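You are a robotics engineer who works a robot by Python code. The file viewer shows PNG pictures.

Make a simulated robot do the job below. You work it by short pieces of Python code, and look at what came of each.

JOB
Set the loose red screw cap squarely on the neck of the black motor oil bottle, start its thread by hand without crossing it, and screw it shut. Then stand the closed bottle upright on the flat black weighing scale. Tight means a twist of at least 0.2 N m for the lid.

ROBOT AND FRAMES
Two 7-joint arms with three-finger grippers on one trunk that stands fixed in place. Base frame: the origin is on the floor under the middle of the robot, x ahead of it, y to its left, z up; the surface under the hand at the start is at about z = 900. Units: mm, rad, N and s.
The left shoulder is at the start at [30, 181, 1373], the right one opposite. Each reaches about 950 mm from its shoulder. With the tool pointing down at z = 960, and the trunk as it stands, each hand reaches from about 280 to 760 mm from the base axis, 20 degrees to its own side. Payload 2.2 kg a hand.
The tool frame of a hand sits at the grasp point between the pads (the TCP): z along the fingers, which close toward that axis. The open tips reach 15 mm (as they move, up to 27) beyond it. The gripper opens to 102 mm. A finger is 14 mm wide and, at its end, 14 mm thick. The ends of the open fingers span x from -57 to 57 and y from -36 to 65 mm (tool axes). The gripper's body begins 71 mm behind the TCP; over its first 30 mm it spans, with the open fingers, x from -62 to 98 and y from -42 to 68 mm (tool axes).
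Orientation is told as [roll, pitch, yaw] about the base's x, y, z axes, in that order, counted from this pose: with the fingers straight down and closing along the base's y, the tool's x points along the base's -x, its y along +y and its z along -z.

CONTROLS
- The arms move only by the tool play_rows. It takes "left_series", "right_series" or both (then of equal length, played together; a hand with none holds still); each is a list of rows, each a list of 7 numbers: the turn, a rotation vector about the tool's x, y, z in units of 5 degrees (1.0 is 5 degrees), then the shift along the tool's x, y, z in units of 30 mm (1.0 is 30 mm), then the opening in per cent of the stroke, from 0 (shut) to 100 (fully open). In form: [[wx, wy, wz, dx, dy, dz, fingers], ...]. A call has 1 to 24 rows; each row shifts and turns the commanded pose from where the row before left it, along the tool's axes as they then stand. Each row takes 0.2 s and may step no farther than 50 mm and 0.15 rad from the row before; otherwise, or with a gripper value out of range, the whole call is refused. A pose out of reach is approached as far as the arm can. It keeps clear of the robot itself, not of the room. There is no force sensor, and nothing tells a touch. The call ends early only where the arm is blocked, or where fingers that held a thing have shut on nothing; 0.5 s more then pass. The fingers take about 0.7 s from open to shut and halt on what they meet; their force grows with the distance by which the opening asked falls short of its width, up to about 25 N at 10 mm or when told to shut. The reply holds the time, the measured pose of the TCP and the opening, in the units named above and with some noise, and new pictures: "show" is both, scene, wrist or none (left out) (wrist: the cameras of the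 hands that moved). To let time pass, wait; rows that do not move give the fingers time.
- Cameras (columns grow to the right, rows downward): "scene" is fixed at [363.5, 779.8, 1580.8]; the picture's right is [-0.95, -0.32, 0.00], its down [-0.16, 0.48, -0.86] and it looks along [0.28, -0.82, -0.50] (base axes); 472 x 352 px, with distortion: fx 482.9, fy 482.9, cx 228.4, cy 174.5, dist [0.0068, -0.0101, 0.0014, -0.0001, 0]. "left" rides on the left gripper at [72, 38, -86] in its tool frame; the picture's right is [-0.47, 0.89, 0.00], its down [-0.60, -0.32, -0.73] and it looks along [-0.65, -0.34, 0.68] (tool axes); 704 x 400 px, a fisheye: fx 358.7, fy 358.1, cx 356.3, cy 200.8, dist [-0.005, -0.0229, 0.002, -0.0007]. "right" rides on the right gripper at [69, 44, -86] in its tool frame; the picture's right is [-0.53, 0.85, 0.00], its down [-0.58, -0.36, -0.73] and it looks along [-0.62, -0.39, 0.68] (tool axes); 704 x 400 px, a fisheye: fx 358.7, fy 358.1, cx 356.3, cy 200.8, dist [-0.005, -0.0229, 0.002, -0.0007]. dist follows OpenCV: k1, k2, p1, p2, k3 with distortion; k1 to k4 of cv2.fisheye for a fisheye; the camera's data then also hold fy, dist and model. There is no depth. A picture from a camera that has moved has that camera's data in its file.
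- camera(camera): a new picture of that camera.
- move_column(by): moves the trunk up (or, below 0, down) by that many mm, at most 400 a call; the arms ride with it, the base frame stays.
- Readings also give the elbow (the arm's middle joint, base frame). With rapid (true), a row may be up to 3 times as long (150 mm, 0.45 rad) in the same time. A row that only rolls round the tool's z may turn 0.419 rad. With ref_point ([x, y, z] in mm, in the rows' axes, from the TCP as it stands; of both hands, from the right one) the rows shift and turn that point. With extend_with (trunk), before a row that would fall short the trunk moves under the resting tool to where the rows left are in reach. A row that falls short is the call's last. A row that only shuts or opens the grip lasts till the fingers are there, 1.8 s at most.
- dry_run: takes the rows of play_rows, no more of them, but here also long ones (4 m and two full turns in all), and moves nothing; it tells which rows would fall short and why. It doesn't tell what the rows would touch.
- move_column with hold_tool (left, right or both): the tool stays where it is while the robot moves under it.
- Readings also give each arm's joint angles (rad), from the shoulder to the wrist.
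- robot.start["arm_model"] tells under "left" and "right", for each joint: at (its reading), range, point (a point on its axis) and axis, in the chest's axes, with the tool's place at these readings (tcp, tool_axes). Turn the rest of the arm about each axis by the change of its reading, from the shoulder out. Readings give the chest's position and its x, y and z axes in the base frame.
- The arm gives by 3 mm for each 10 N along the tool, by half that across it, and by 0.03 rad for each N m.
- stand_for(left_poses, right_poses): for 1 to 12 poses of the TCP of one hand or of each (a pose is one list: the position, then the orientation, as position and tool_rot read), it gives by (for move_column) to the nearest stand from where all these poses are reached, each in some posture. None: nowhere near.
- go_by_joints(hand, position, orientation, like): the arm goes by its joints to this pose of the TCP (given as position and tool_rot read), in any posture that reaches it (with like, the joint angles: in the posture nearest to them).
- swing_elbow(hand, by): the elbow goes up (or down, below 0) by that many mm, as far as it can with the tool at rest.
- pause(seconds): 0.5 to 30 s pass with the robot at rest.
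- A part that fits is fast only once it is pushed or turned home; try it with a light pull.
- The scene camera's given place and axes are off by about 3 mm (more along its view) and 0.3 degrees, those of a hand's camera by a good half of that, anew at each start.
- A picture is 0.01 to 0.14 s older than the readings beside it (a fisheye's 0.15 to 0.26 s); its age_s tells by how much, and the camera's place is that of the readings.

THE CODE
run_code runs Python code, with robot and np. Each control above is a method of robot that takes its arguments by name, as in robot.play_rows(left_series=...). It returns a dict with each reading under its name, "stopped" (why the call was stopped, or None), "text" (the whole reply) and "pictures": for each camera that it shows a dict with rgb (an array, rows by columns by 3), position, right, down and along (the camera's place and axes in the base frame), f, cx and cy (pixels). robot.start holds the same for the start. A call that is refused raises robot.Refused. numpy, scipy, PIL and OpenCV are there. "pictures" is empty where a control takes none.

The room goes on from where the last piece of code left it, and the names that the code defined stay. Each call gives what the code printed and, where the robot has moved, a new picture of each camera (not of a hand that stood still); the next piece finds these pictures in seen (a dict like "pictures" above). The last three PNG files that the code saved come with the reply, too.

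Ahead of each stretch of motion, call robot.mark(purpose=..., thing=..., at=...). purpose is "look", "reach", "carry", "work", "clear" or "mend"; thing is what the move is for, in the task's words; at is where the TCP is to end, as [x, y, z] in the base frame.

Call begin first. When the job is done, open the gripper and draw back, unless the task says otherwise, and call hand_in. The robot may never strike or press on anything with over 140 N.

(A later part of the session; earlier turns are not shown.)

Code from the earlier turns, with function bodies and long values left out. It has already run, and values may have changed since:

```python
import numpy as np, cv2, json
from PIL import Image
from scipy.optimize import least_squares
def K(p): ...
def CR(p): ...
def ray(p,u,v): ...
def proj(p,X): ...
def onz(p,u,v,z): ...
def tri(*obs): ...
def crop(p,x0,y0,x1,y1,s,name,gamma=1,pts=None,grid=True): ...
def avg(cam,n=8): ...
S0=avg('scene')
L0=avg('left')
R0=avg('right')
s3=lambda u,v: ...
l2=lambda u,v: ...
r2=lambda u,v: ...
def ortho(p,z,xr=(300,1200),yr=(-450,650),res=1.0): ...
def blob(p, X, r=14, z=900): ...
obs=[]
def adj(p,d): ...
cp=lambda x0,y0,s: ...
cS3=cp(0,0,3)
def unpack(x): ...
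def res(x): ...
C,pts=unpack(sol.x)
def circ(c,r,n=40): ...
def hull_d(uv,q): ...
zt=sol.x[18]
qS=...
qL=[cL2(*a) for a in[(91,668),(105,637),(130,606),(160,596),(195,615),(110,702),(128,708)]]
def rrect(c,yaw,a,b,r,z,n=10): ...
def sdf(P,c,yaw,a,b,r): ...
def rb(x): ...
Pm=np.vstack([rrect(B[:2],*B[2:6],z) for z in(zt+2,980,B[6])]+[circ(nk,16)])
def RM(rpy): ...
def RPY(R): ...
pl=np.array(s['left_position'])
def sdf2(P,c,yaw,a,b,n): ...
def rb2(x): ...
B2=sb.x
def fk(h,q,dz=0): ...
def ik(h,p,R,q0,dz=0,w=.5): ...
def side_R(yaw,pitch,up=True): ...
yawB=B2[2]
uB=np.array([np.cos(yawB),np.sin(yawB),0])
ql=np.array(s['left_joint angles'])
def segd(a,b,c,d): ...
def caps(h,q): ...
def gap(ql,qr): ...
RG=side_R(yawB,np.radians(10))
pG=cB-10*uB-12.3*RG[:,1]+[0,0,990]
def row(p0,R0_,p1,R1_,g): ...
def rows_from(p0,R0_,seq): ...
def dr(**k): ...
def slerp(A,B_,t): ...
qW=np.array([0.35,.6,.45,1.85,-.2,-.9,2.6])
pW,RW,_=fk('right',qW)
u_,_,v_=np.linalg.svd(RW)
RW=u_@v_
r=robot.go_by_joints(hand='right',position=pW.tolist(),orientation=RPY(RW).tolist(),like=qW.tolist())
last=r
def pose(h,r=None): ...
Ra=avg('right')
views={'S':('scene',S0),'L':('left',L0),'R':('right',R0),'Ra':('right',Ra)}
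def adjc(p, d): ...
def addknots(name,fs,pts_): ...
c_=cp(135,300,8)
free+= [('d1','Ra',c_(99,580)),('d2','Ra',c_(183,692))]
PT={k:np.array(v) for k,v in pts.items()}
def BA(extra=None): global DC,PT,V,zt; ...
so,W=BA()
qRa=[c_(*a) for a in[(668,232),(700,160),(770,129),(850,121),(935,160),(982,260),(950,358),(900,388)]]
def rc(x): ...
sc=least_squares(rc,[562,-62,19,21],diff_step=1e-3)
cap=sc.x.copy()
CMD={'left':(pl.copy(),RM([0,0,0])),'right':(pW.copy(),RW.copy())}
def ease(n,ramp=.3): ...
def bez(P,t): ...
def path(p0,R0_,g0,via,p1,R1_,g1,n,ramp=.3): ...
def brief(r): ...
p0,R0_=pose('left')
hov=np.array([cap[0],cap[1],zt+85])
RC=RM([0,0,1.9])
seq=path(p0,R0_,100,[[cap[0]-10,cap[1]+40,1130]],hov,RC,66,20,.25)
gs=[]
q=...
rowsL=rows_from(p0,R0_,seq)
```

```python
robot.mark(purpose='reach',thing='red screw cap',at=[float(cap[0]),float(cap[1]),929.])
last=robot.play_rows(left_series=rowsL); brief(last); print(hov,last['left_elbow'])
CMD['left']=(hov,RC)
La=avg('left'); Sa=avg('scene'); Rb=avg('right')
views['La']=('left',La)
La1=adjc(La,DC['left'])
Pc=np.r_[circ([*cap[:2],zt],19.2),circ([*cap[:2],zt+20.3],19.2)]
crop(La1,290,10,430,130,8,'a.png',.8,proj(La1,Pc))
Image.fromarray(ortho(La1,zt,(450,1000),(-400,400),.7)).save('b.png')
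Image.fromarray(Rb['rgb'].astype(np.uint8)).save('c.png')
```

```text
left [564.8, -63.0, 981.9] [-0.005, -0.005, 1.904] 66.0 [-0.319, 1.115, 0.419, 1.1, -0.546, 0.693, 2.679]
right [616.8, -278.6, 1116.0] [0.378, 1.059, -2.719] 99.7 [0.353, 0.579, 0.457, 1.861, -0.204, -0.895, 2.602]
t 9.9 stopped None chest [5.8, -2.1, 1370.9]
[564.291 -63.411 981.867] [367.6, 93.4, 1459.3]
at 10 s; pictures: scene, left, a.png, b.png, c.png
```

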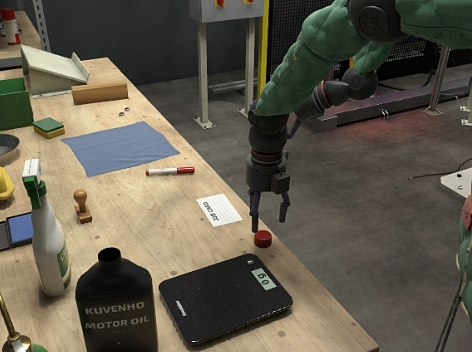

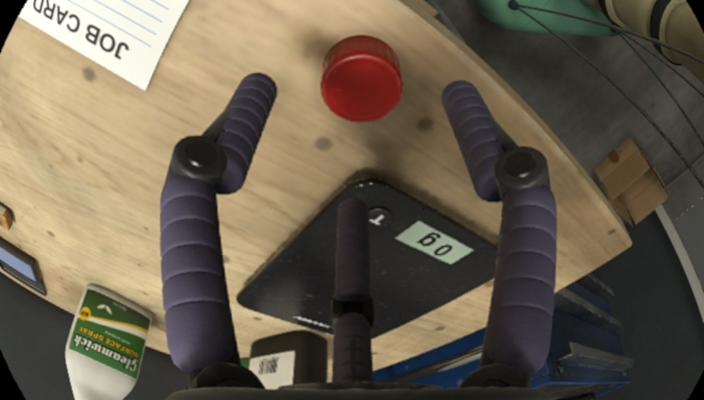

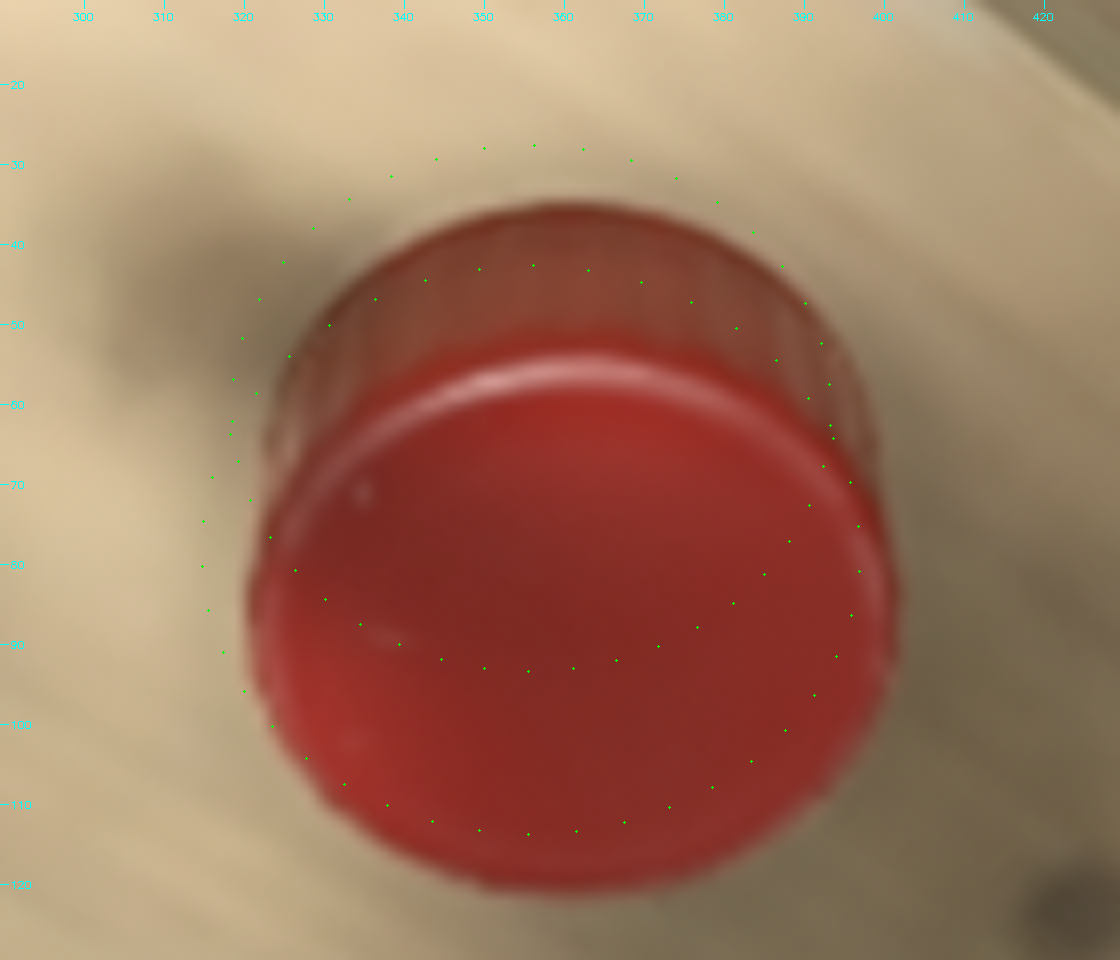

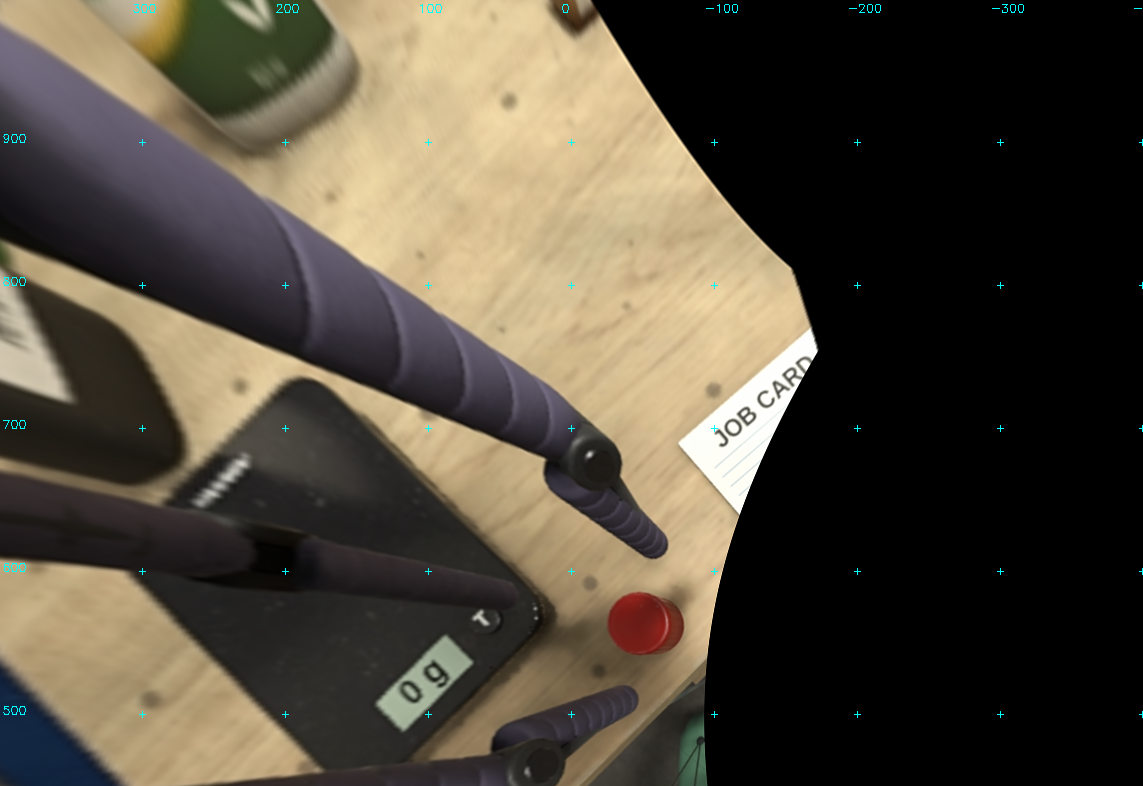

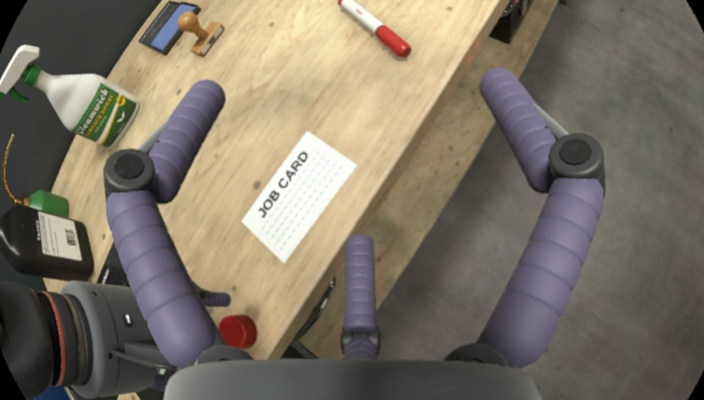

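```python
addknots('La',['k2','k3','k4'],{'k2':np.array([726,-100,zt]),'k3':np.array([530,-20,zt]),'k4':np.array([928,43,zt])})
# display corners from the ortho picture
o2=lambda u,v:np.array([1000-v*.7,400-u*.7,zt])
free+= [('d1','La',proj(La1,o2(376,703))[0]),('d2','La',proj(La1,o2(403,731))[0]),('d3','La',proj(La1,o2(473,662))[0])]
free=[(f,v,(cS3(787,804) if False else uv)) for f,v,uv in free]
so,W=BA(); print(W)
def fing(p,R,op,z0,z1):
    r=op/2+7; out=[]
    for c,s_ in[(0,1),(.866,-.5),(-.866,-.5)]:
        for z in(z0,z1): out.append(circ([r*c,r*s_,z],7,24))
    return np.vstack(out)@R.T+p
def tipz(op): return 27-55+np.sqrt(55**2-((op/2+15)-32)**2)
print(tipz(102),tipz(67),tipz(38))
crop(V['La'],170,10,560,320,3,'a.png',.8,np.r_[proj(V['La'],fing(*pose('left'),67.3,tipz(67)-44,tipz(67))),proj(V['La'],Pc)],grid=False)
crop(V['Ra'],100,50,620,360,3,'b.png',.8,proj(V['Ra'],fing(*pose('right',r),102,-29,15)),grid=False)
Sa1=adjc(Sa,DC['scene'])
crop(Sa1,230,160,310,260,10,'c.png',.8,np.r_[proj(Sa1,fing(*pose('left'),67.3,tipz(67)-44,tipz(67))),proj(Sa1,Pc)])
```

```text
k2 [ 727.9 -101.4] [ 726.  -100.   896.9] [88.8 73.6]
k3 [531.7 -21. ] [530.  -20.  896.9] [423.8 123.7]
k4 [931.5  42.1] [928.   43.  896.9] [ 50.3 233.4]
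zt 899.1 max res 2.4 {'scene': array([ 1.221,  1.618,  0.783, -0.003,  0.002, -0.002]), 'left': array([ 0.595, -0.39 , -1.144, -0.002,  0.001,  0.   ]), 'right': array([ 0.744,  1.225, -6.079, -0.003, -0.001, -0.001])}
{'d1': array([513.2, 101.4, 917.1]), 'd2': array([495.6,  83.6, 917.5]), 'd3': array([538.3,  39.7, 918.2]), 'neck': array([ 712. ,  299.3, 1108.9])}
{'L': array([ 0.181,  0.484,  0.148, -0.001,  0.001, -0.   ]), 'R': array([ 0.321, -0.196, -0.046,  0.   ,  0.001,  0.   ]), 'Ra': array([-0.191,  0.406, -0.261, -0.001, -0.001, -0.001]), 'La': array([-0.08 , -0.564, -0.238,  0.001, -0.   ,  0.   ])}
15.231932642434572 24.466656077932008 26.963624334645182
at 10 s; pictures: a.png, b.png, c.png
```

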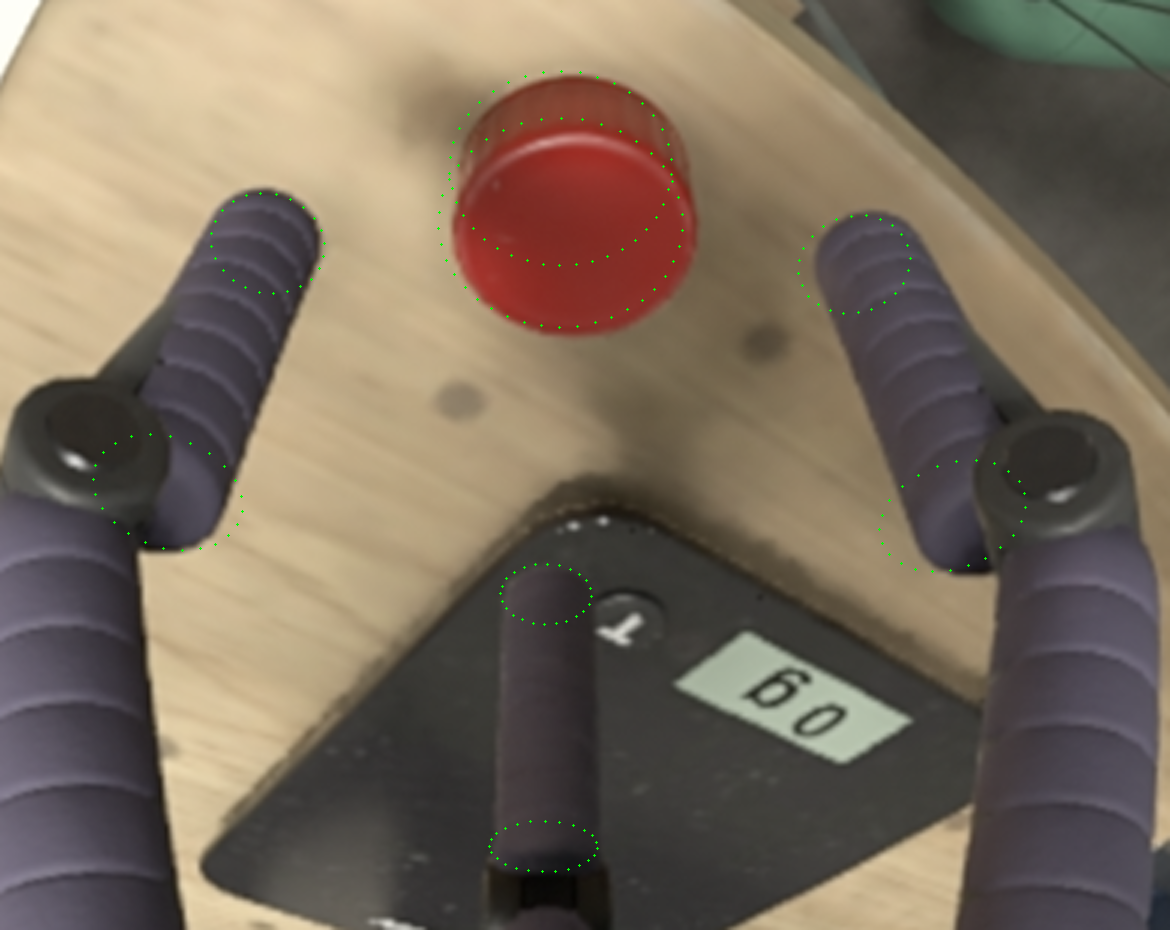

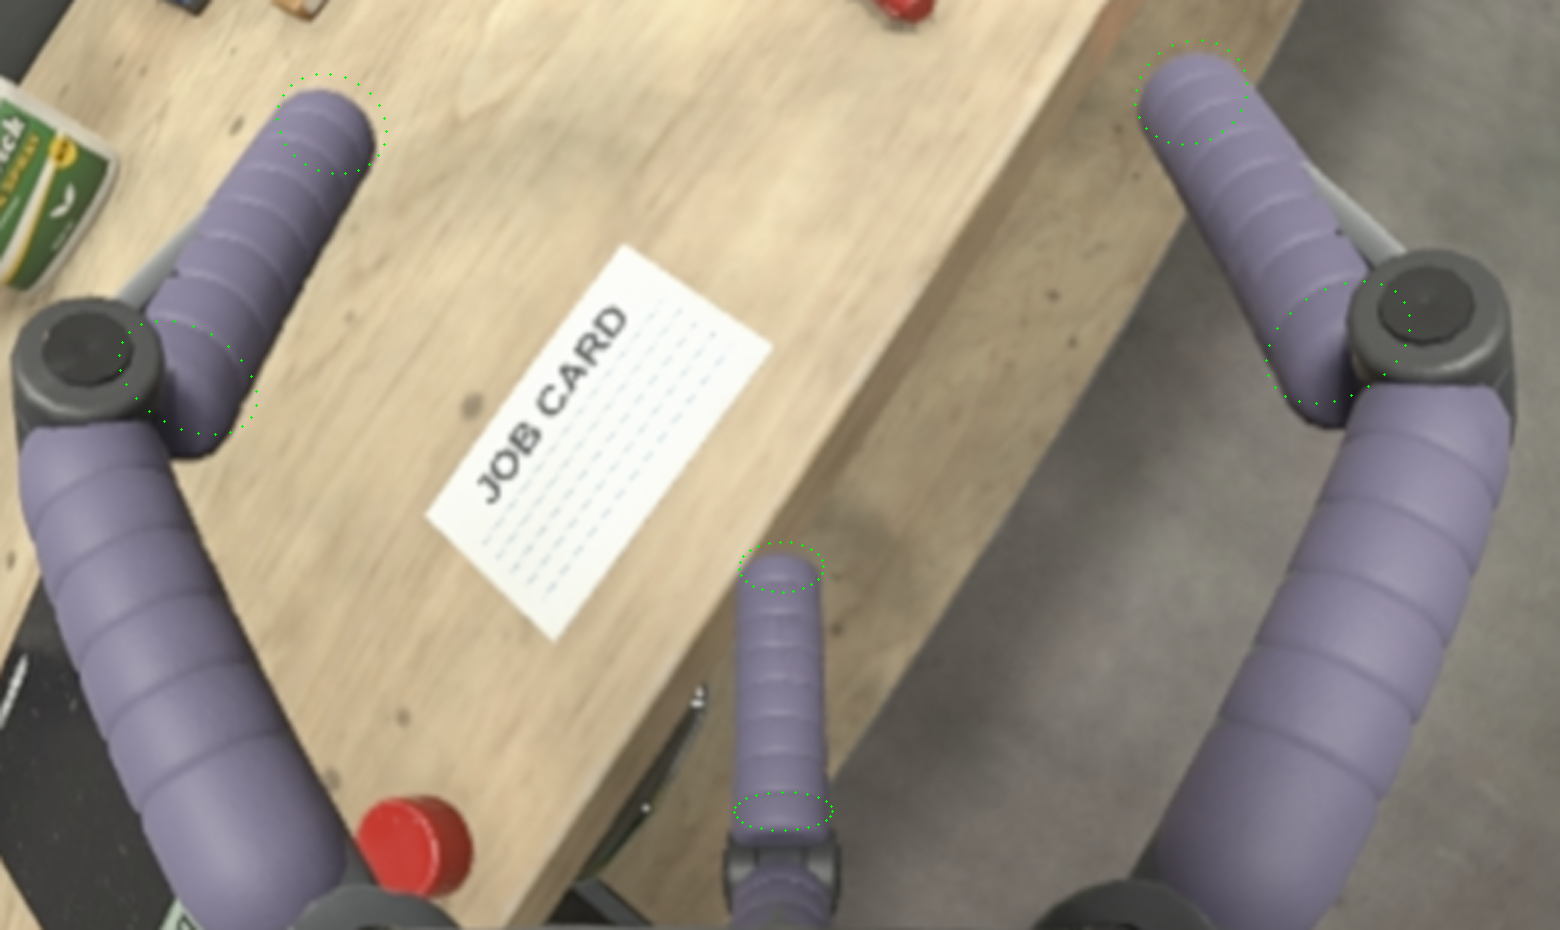

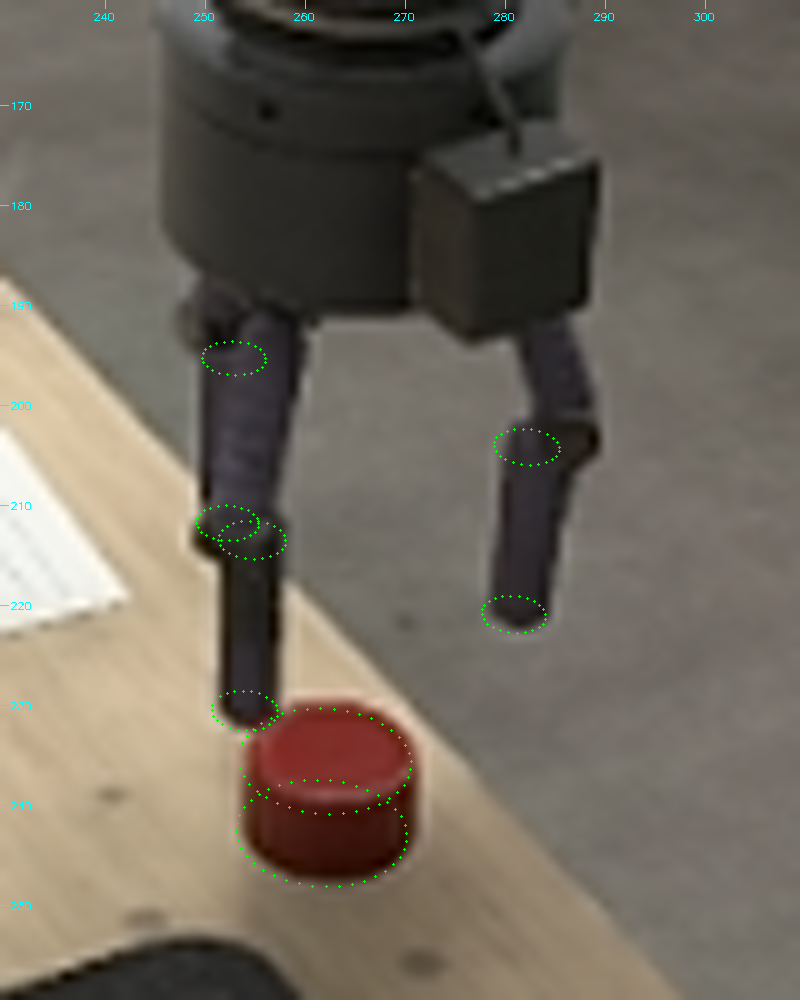

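```python
c_=cp(290,10,8)
qLa=[c_(*a) for a in[(570,201),(430,231),(325,312),(266,420),(245,600),(280,738),(390,850),(570,899),(740,860),(860,752),(901,610),(880,460),(825,323),(720,236)]]
def capm(x,z0): return np.r_[circ([x[0],x[1],z0],x[2],120),circ([x[0],x[1],z0+x[3]-2],x[2],120),circ([x[0],x[1],z0+x[3]-.6],x[2]-.6,120),circ([x[0],x[1],z0+x[3]],x[2]-2,120)]
def rc(x):
    P=capm(x,zt)
    return np.r_[hull_d(proj(V['S'],P),qS),hull_d(proj(V['L'],P),qL[:-1]),np.array(hull_d(proj(V['Ra'],P),qRa))*.5,hull_d(proj(V['La'],P),qLa)]
sc=least_squares(rc,[562,-62,19,21],diff_step=1e-3);print('cap',sc.x,sc.fun); cap=sc.x.copy()
assert np.linalg.norm(cap[:2]-hov[:2])<6
pc=np.array([cap[0],cap[1],930.])
p0,R0_=pose('left')
seq=path(p0,R0_,66,[[pc[0],pc[1],960]],pc,RC,52,5,.4)+[(pc,RC,0)]
robot.mark(purpose='reach',thing='red screw cap',at=pc.tolist())
last=robot.play_rows(left_series=rows_from(p0,R0_,seq)); brief(last); print(pc)
Lb=avg('left',4); Lb1=adjc(Lb,DC['left']); Sb=adjc(avg('scene',4),DC['scene'])
Pc=np.r_[circ([*cap[:2],zt],cap[2]),circ([*cap[:2],zt+cap[3]-1],cap[2])]
crop(Lb1,230,60,480,320,4,'a.png',.8,proj(Lb1,Pc),grid=False)
crop(Sb,230,180,310,260,10,'c.png',.8)
grasp_pose=pose('left')
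```

```text
cap [562.149 -62.876  19.463  21.698] [-0.211 -0.23  -0.329  0.205 -0.019  0.182  0.038  0.184 -0.393 -0.313  0.656  0.946  0.911  0.227  0.19   1.168 -0.132 -0.118  0.107 -0.131  0.131 -0.004
  0.344  0.401 -0.154 -0.138  0.054 -0.675  0.518  0.441  0.032 -0.183 -0.309 -0.18   0.324 -0.463 -0.16  -0.133]
left [561.7, -62.3, 930.0] [0.001, -0.001, 1.895] 36.1 [-0.286, 1.229, 0.422, 1.018, -0.569, 0.654, 2.669]
right [616.8, -278.6, 1116.0] [0.378, 1.059, -2.719] 99.7 [0.353, 0.579, 0.457, 1.861, -0.204, -0.895, 2.602]
t 12.5 stopped None chest [5.8, -2.1, 1370.9]
[562.149 -62.876 930.   ]
at 13 s; pictures: scene, left, a.png, c.png
```

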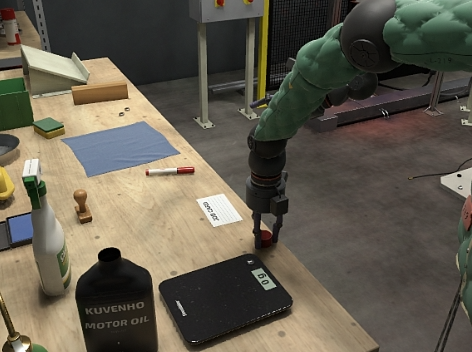

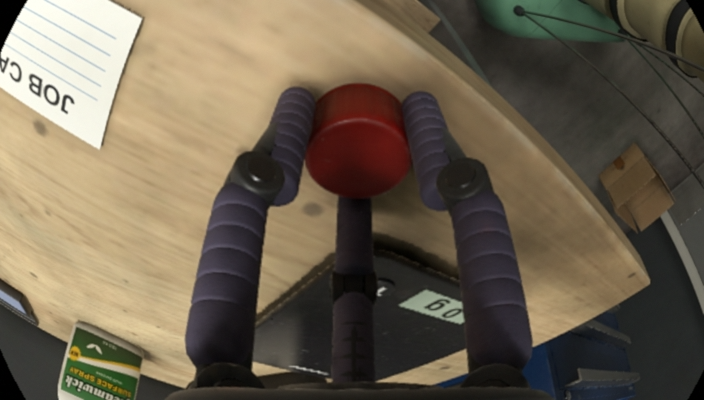

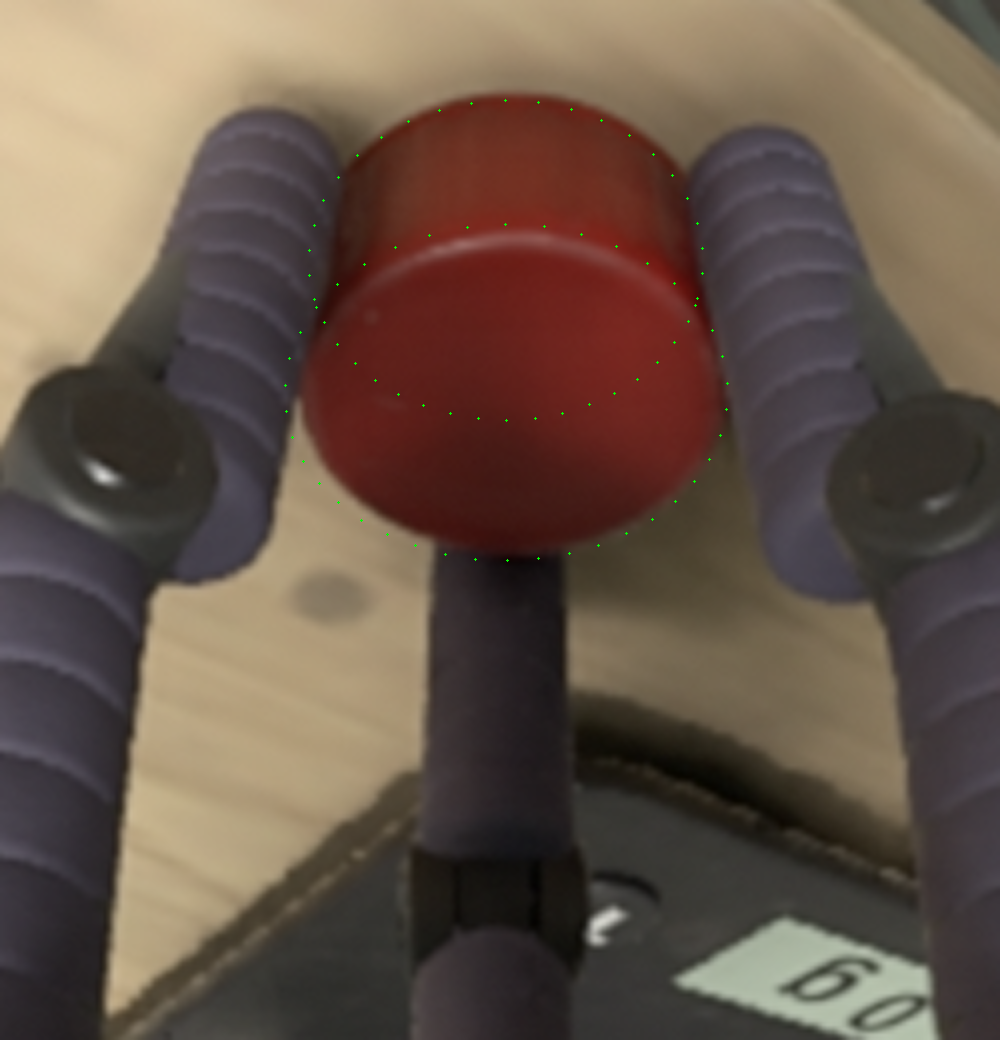

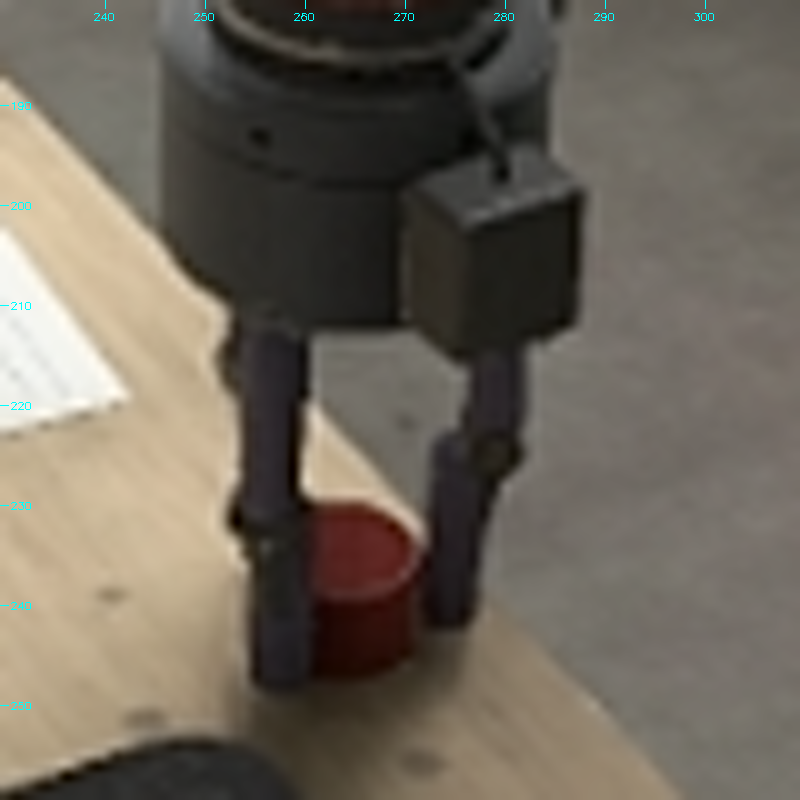

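```python
nk=PT['neck'].copy(); cB=np.array([nk[0],nk[1],0]); 
RG=side_R(yawB,np.radians(10)); pG=cB-10*uB-13*RG[:,1]+[0,0,994]
pPre=pG-110*RG[:,2]
hovN=np.array([nk[0],nk[1],1192.]); RN=RM([0,0,2.8])
pl0,Rl0=pose('left'); pr0,Rr0=pose('right')
seqL=path(pl0,Rl0,0,[pl0+[0,0,170],[640,130,1215]],hovN,RN,0,19,.25); seqL+=[seqL[-1]]*5
seqR=[(pr0,Rr0,100)]*5+path(pr0,Rr0,100,[[575,120,1085]],pPre,RG,100,19,.25)
q=np.array(last['left_joint angles']); q2=np.array(last['right_joint angles'])
for (p,R,g),(p2,R2,g2) in zip(seqL,seqR):
    q,e=ik('left',p,R,q); q2,e2=ik('right',p2,R2,q2); print(p.round(),p2.round(),round(gap(q,q2)),q[6].round(2),q2[4:].round(2))
rowsL=rows_from(pl0,Rl0,seqL); rowsR=rows_from(pr0,Rr0,seqR)
print(max(np.linalg.norm(np.array(x)[:,3:6],axis=1).max() for x in(rowsL,rowsR))*30,dr(left_series=rowsL,right_series=rowsR))
```

```text
[562. -62. 932.] [ 617. -279. 1116.] 87 2.67 [-0.21 -0.89  2.6 ]
[562. -62. 942.] [ 617. -279. 1116.] 84 2.68 [-0.21 -0.89  2.6 ]
[563. -60. 962.] [ 617. -279. 1116.] 79 2.71 [-0.21 -0.89  2.6 ]
[565. -54. 992.] [ 617. -279. 1116.] 81 2.75 [-0.21 -0.89  2.6 ]
[ 570.  -41. 1025.] [ 617. -279. 1116.] 82 2.78 [-0.21 -0.89  2.6 ]
[ 578.  -23. 1056.] [ 617. -276. 1116.] 93 2.8 [-0.21 -0.89  2.6 ]
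[ 587.   -1. 1084.] [ 616. -266. 1115.] 102 2.81 [-0.2  -0.91  2.61]
[ 597.   23. 1109.] [ 613. -245. 1113.] 111 2.82 [-0.19 -0.94  2.61]
[ 608.   51. 1130.] [ 610. -214. 1111.] 119 2.83 [-0.17 -0.98  2.61]
[ 620.   80. 1149.] [ 607. -177. 1107.] 127 2.82 [-0.14 -1.03  2.62]
[ 633.  111. 1164.] [ 604. -140. 1103.] 138 2.82 [-0.12 -1.08  2.63]
[ 646.  143. 1176.] [ 601. -102. 1099.] 133 2.82 [-0.09 -1.12  2.65]
[ 660.  175. 1186.] [ 598.  -64. 1094.] 128 2.81 [-0.07 -1.16  2.66]
[ 674.  209. 1192.] [ 596.  -27. 1089.] 128 2.8 [-0.04 -1.19  2.68]
[ 688.  242. 1195.] [ 594.   10. 1083.] 130 2.79 [-0.01 -1.21  2.7 ]
[ 699.  270. 1195.] [ 592.   48. 1076.] 130 2.78 [ 0.01 -1.22  2.72]
[ 707.  288. 1193.] [ 592.   85. 1068.] 124 2.78 [ 0.03 -1.23  2.74]
[ 711.  297. 1192.] [ 592.  122. 1060.] 112 2.77 [ 0.05 -1.23  2.76]
[ 712.  299. 1192.] [ 592.  159. 1050.] 102 2.77 [ 0.06 -1.22  2.78]
[ 712.  299. 1192.] [ 594.  194. 1039.] 101 2.77 [ 0.07 -1.2   2.79]
[ 712.  299. 1192.] [ 597.  223. 1027.] 108 2.77 [ 0.07 -1.17  2.8 ]
[ 712.  299. 1192.] [ 600.  242. 1019.] 117 2.77 [ 0.06 -1.15  2.81]
[ 712.  299. 1192.] [ 602.  251. 1014.] 117 2.77 [ 0.06 -1.14  2.81]
[ 712.  299. 1192.] [ 602.  253. 1013.] 116 2.77 [ 0.06 -1.14  2.81]
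37.95345218708172 every row is in reach
at 13 s; pictures: scene
```

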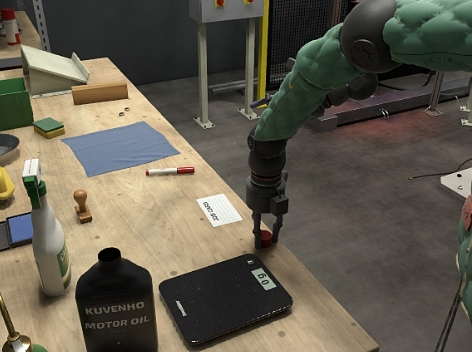

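```python
robot.mark(purpose='carry',thing='red screw cap',at=[float(nk[0]),float(nk[1]),1130.])
last=robot.play_rows(left_series=rowsL,right_series=rowsR); brief(last); print(hovN,pPre,RPY(RG))
Lc=avg('left'); Sc=avg('scene'); Rc=avg('right')
Lc1=adjc(Lc,DC['left']);Sc1=adjc(Sc,DC['scene']);Rc1=adjc(Rc,DC['right'])
def sell(c,yaw,a,b,n,z,m=80):
    t=np.linspace(0,2*np.pi,m,endpoint=False); rr=((np.abs(np.cos(t)))**n+(np.abs(np.sin(t)))**n)**(-1/n)
    R=np.array([[np.cos(yaw),-np.sin(yaw)],[np.sin(yaw),np.cos(yaw)]]); Q=np.c_[a*rr*np.cos(t),b*rr*np.sin(t)]@R.T+c[:2]; return np.c_[Q,np.full(m,z)]
Pm=np.vstack([sell(nk,*B2[2:6],z) for z in(zt+2,1048)]+[circ(nk,16)])
crop(Lc1,250,0,470,220,5,'a.png',.55,proj(Lc1,Pm))
crop(Rc1,0,0,704,400,2,'b.png',.6,proj(Rc1,Pm),grid=False)
crop(Sc1,40,120,240,352,5,'c.png',.6,proj(Sc1,Pm))
rC=last
```

```text
left [711.1, 298.7, 1190.4] [0.005, -0.003, 2.797] 36.1 [0.136, 1.035, 0.01, 0.836, -0.365, 1.236, 2.779]
right [604.6, 254.4, 1013.3] [0.029, 1.395, -2.613] 99.7 [-0.487, 1.428, 0.469, 1.145, 0.072, -1.145, 2.805]
t 18.6 stopped None chest [5.0, 3.2, 1372.7]
[ 711.959  299.303 1192.   ] [ 602.218  253.176 1013.101] [-0.     1.396 -2.634]
at 19 s; pictures: scene, right, left, a.png, b.png, c.png
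```

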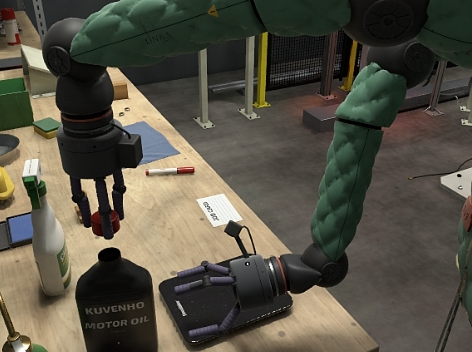

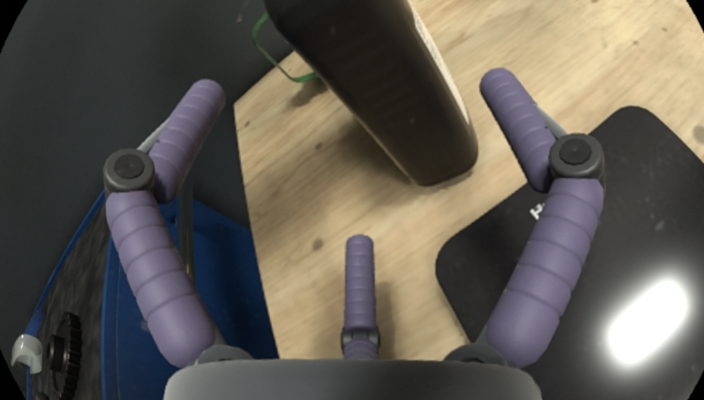

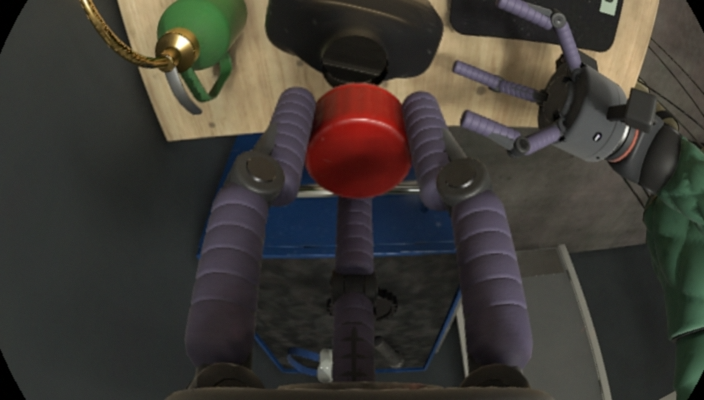

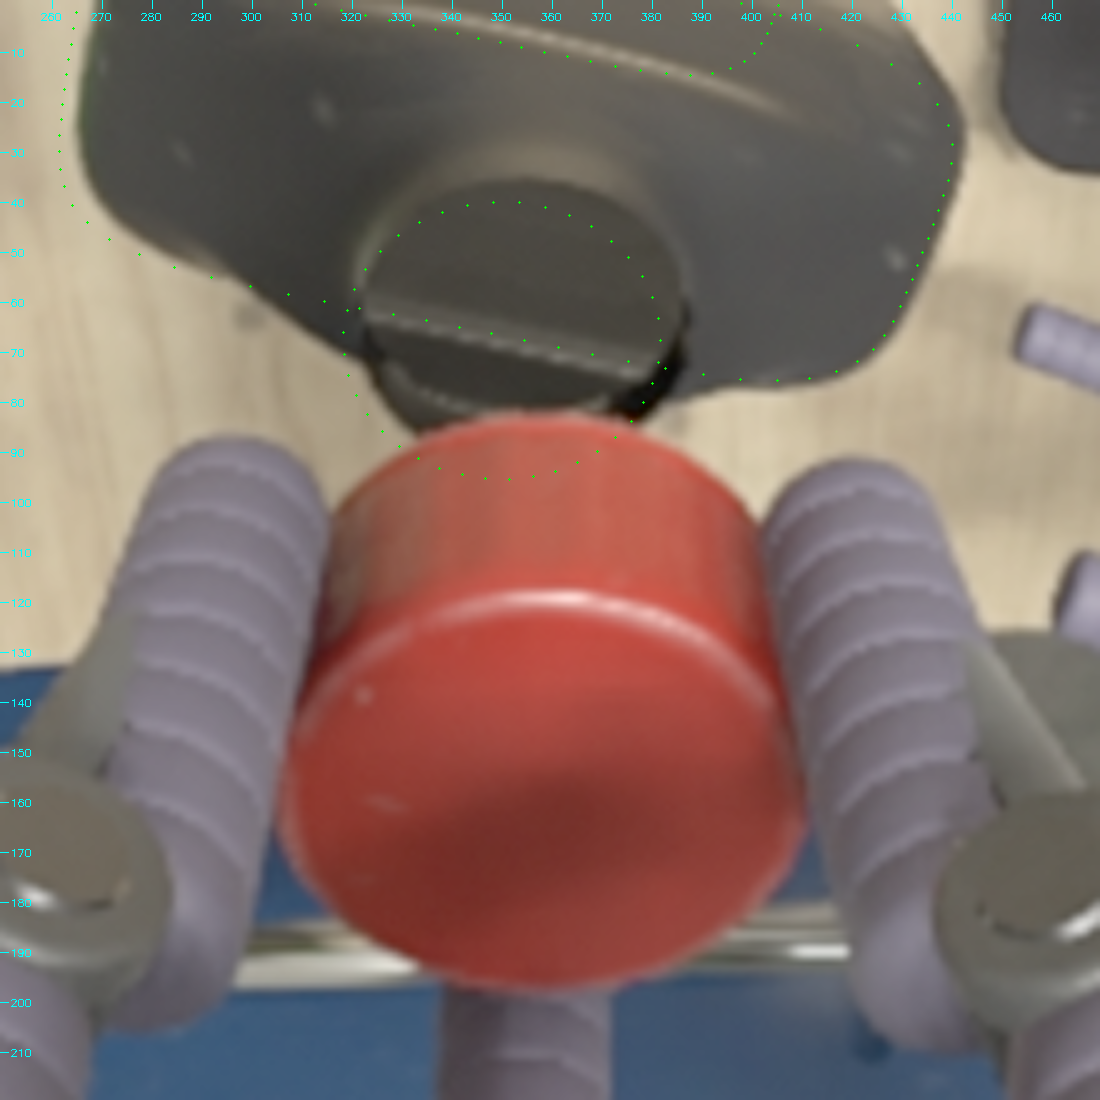

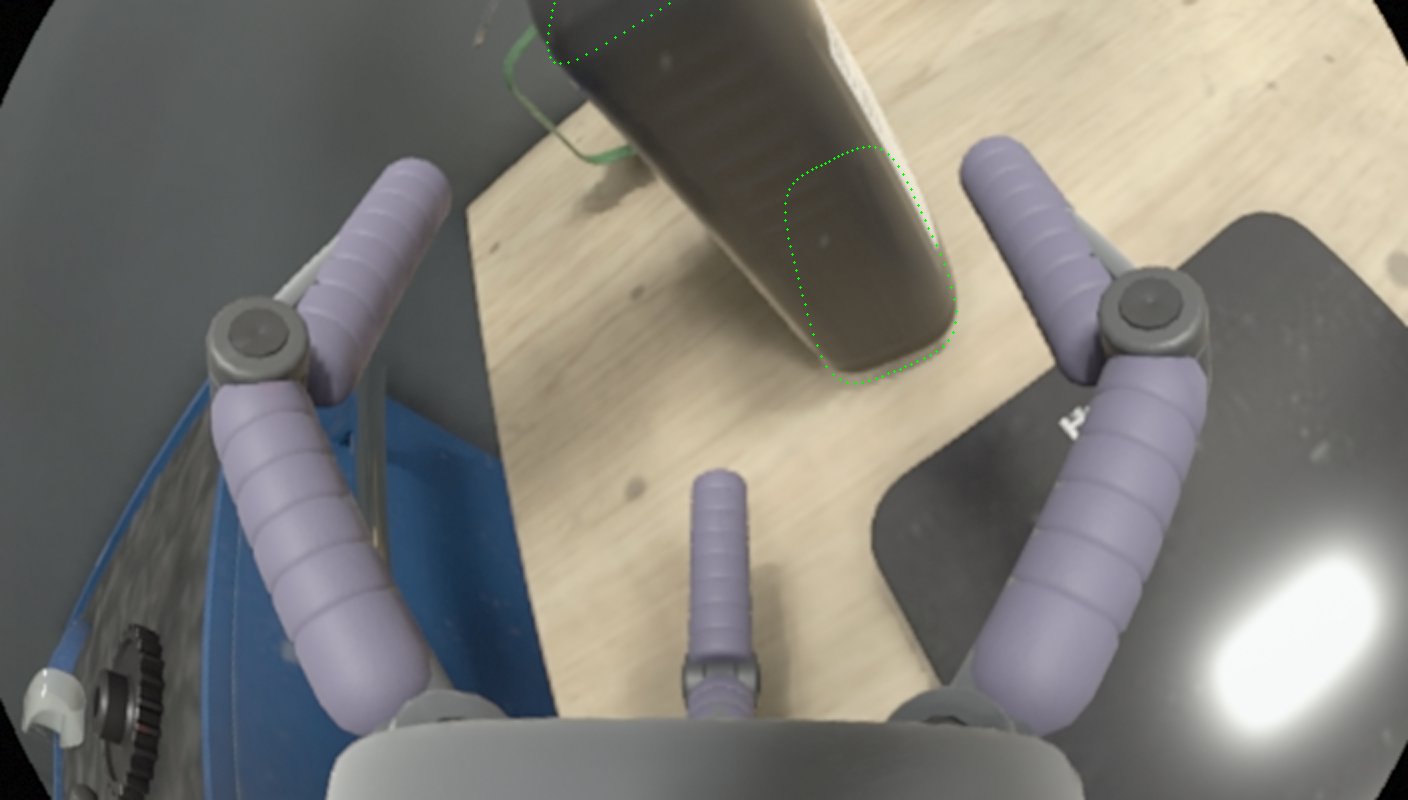

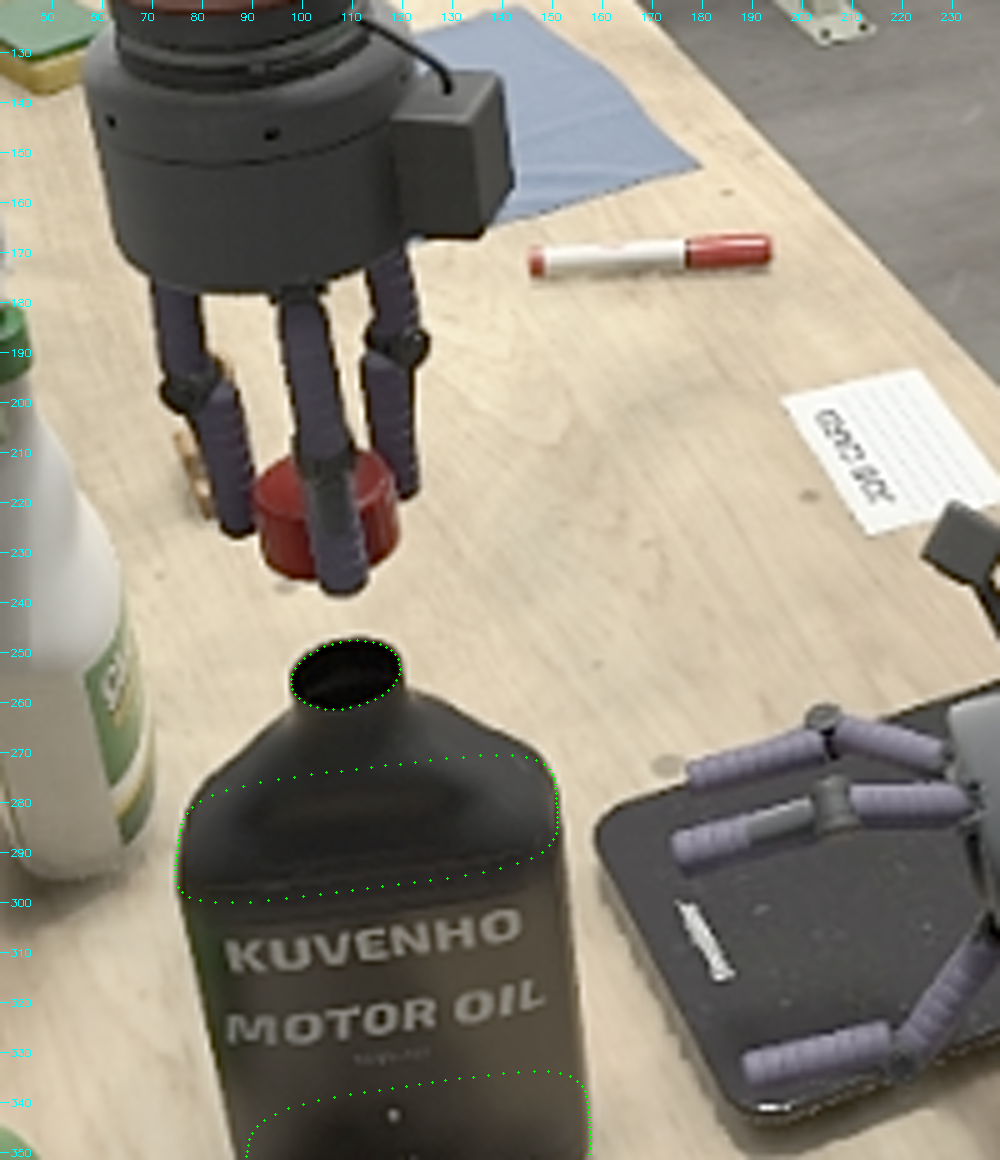

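```python
FR=fing(*pose('right',rC),102,-29,15)
crop(Lc1,440,0,600,170,6,'a.png',.7,proj(Lc1,FR))
crop(Sc1,75,195,135,270,14,'b.png',.55)
Image.fromarray(np.hstack([ortho(Rc1,zt,(560,900),(50,600),.7),ortho(Lc1,zt,(560,900),(50,600),.7)])).save('c.png')
```

```text
at 19 s; pictures: a.png, b.png, c.png
```

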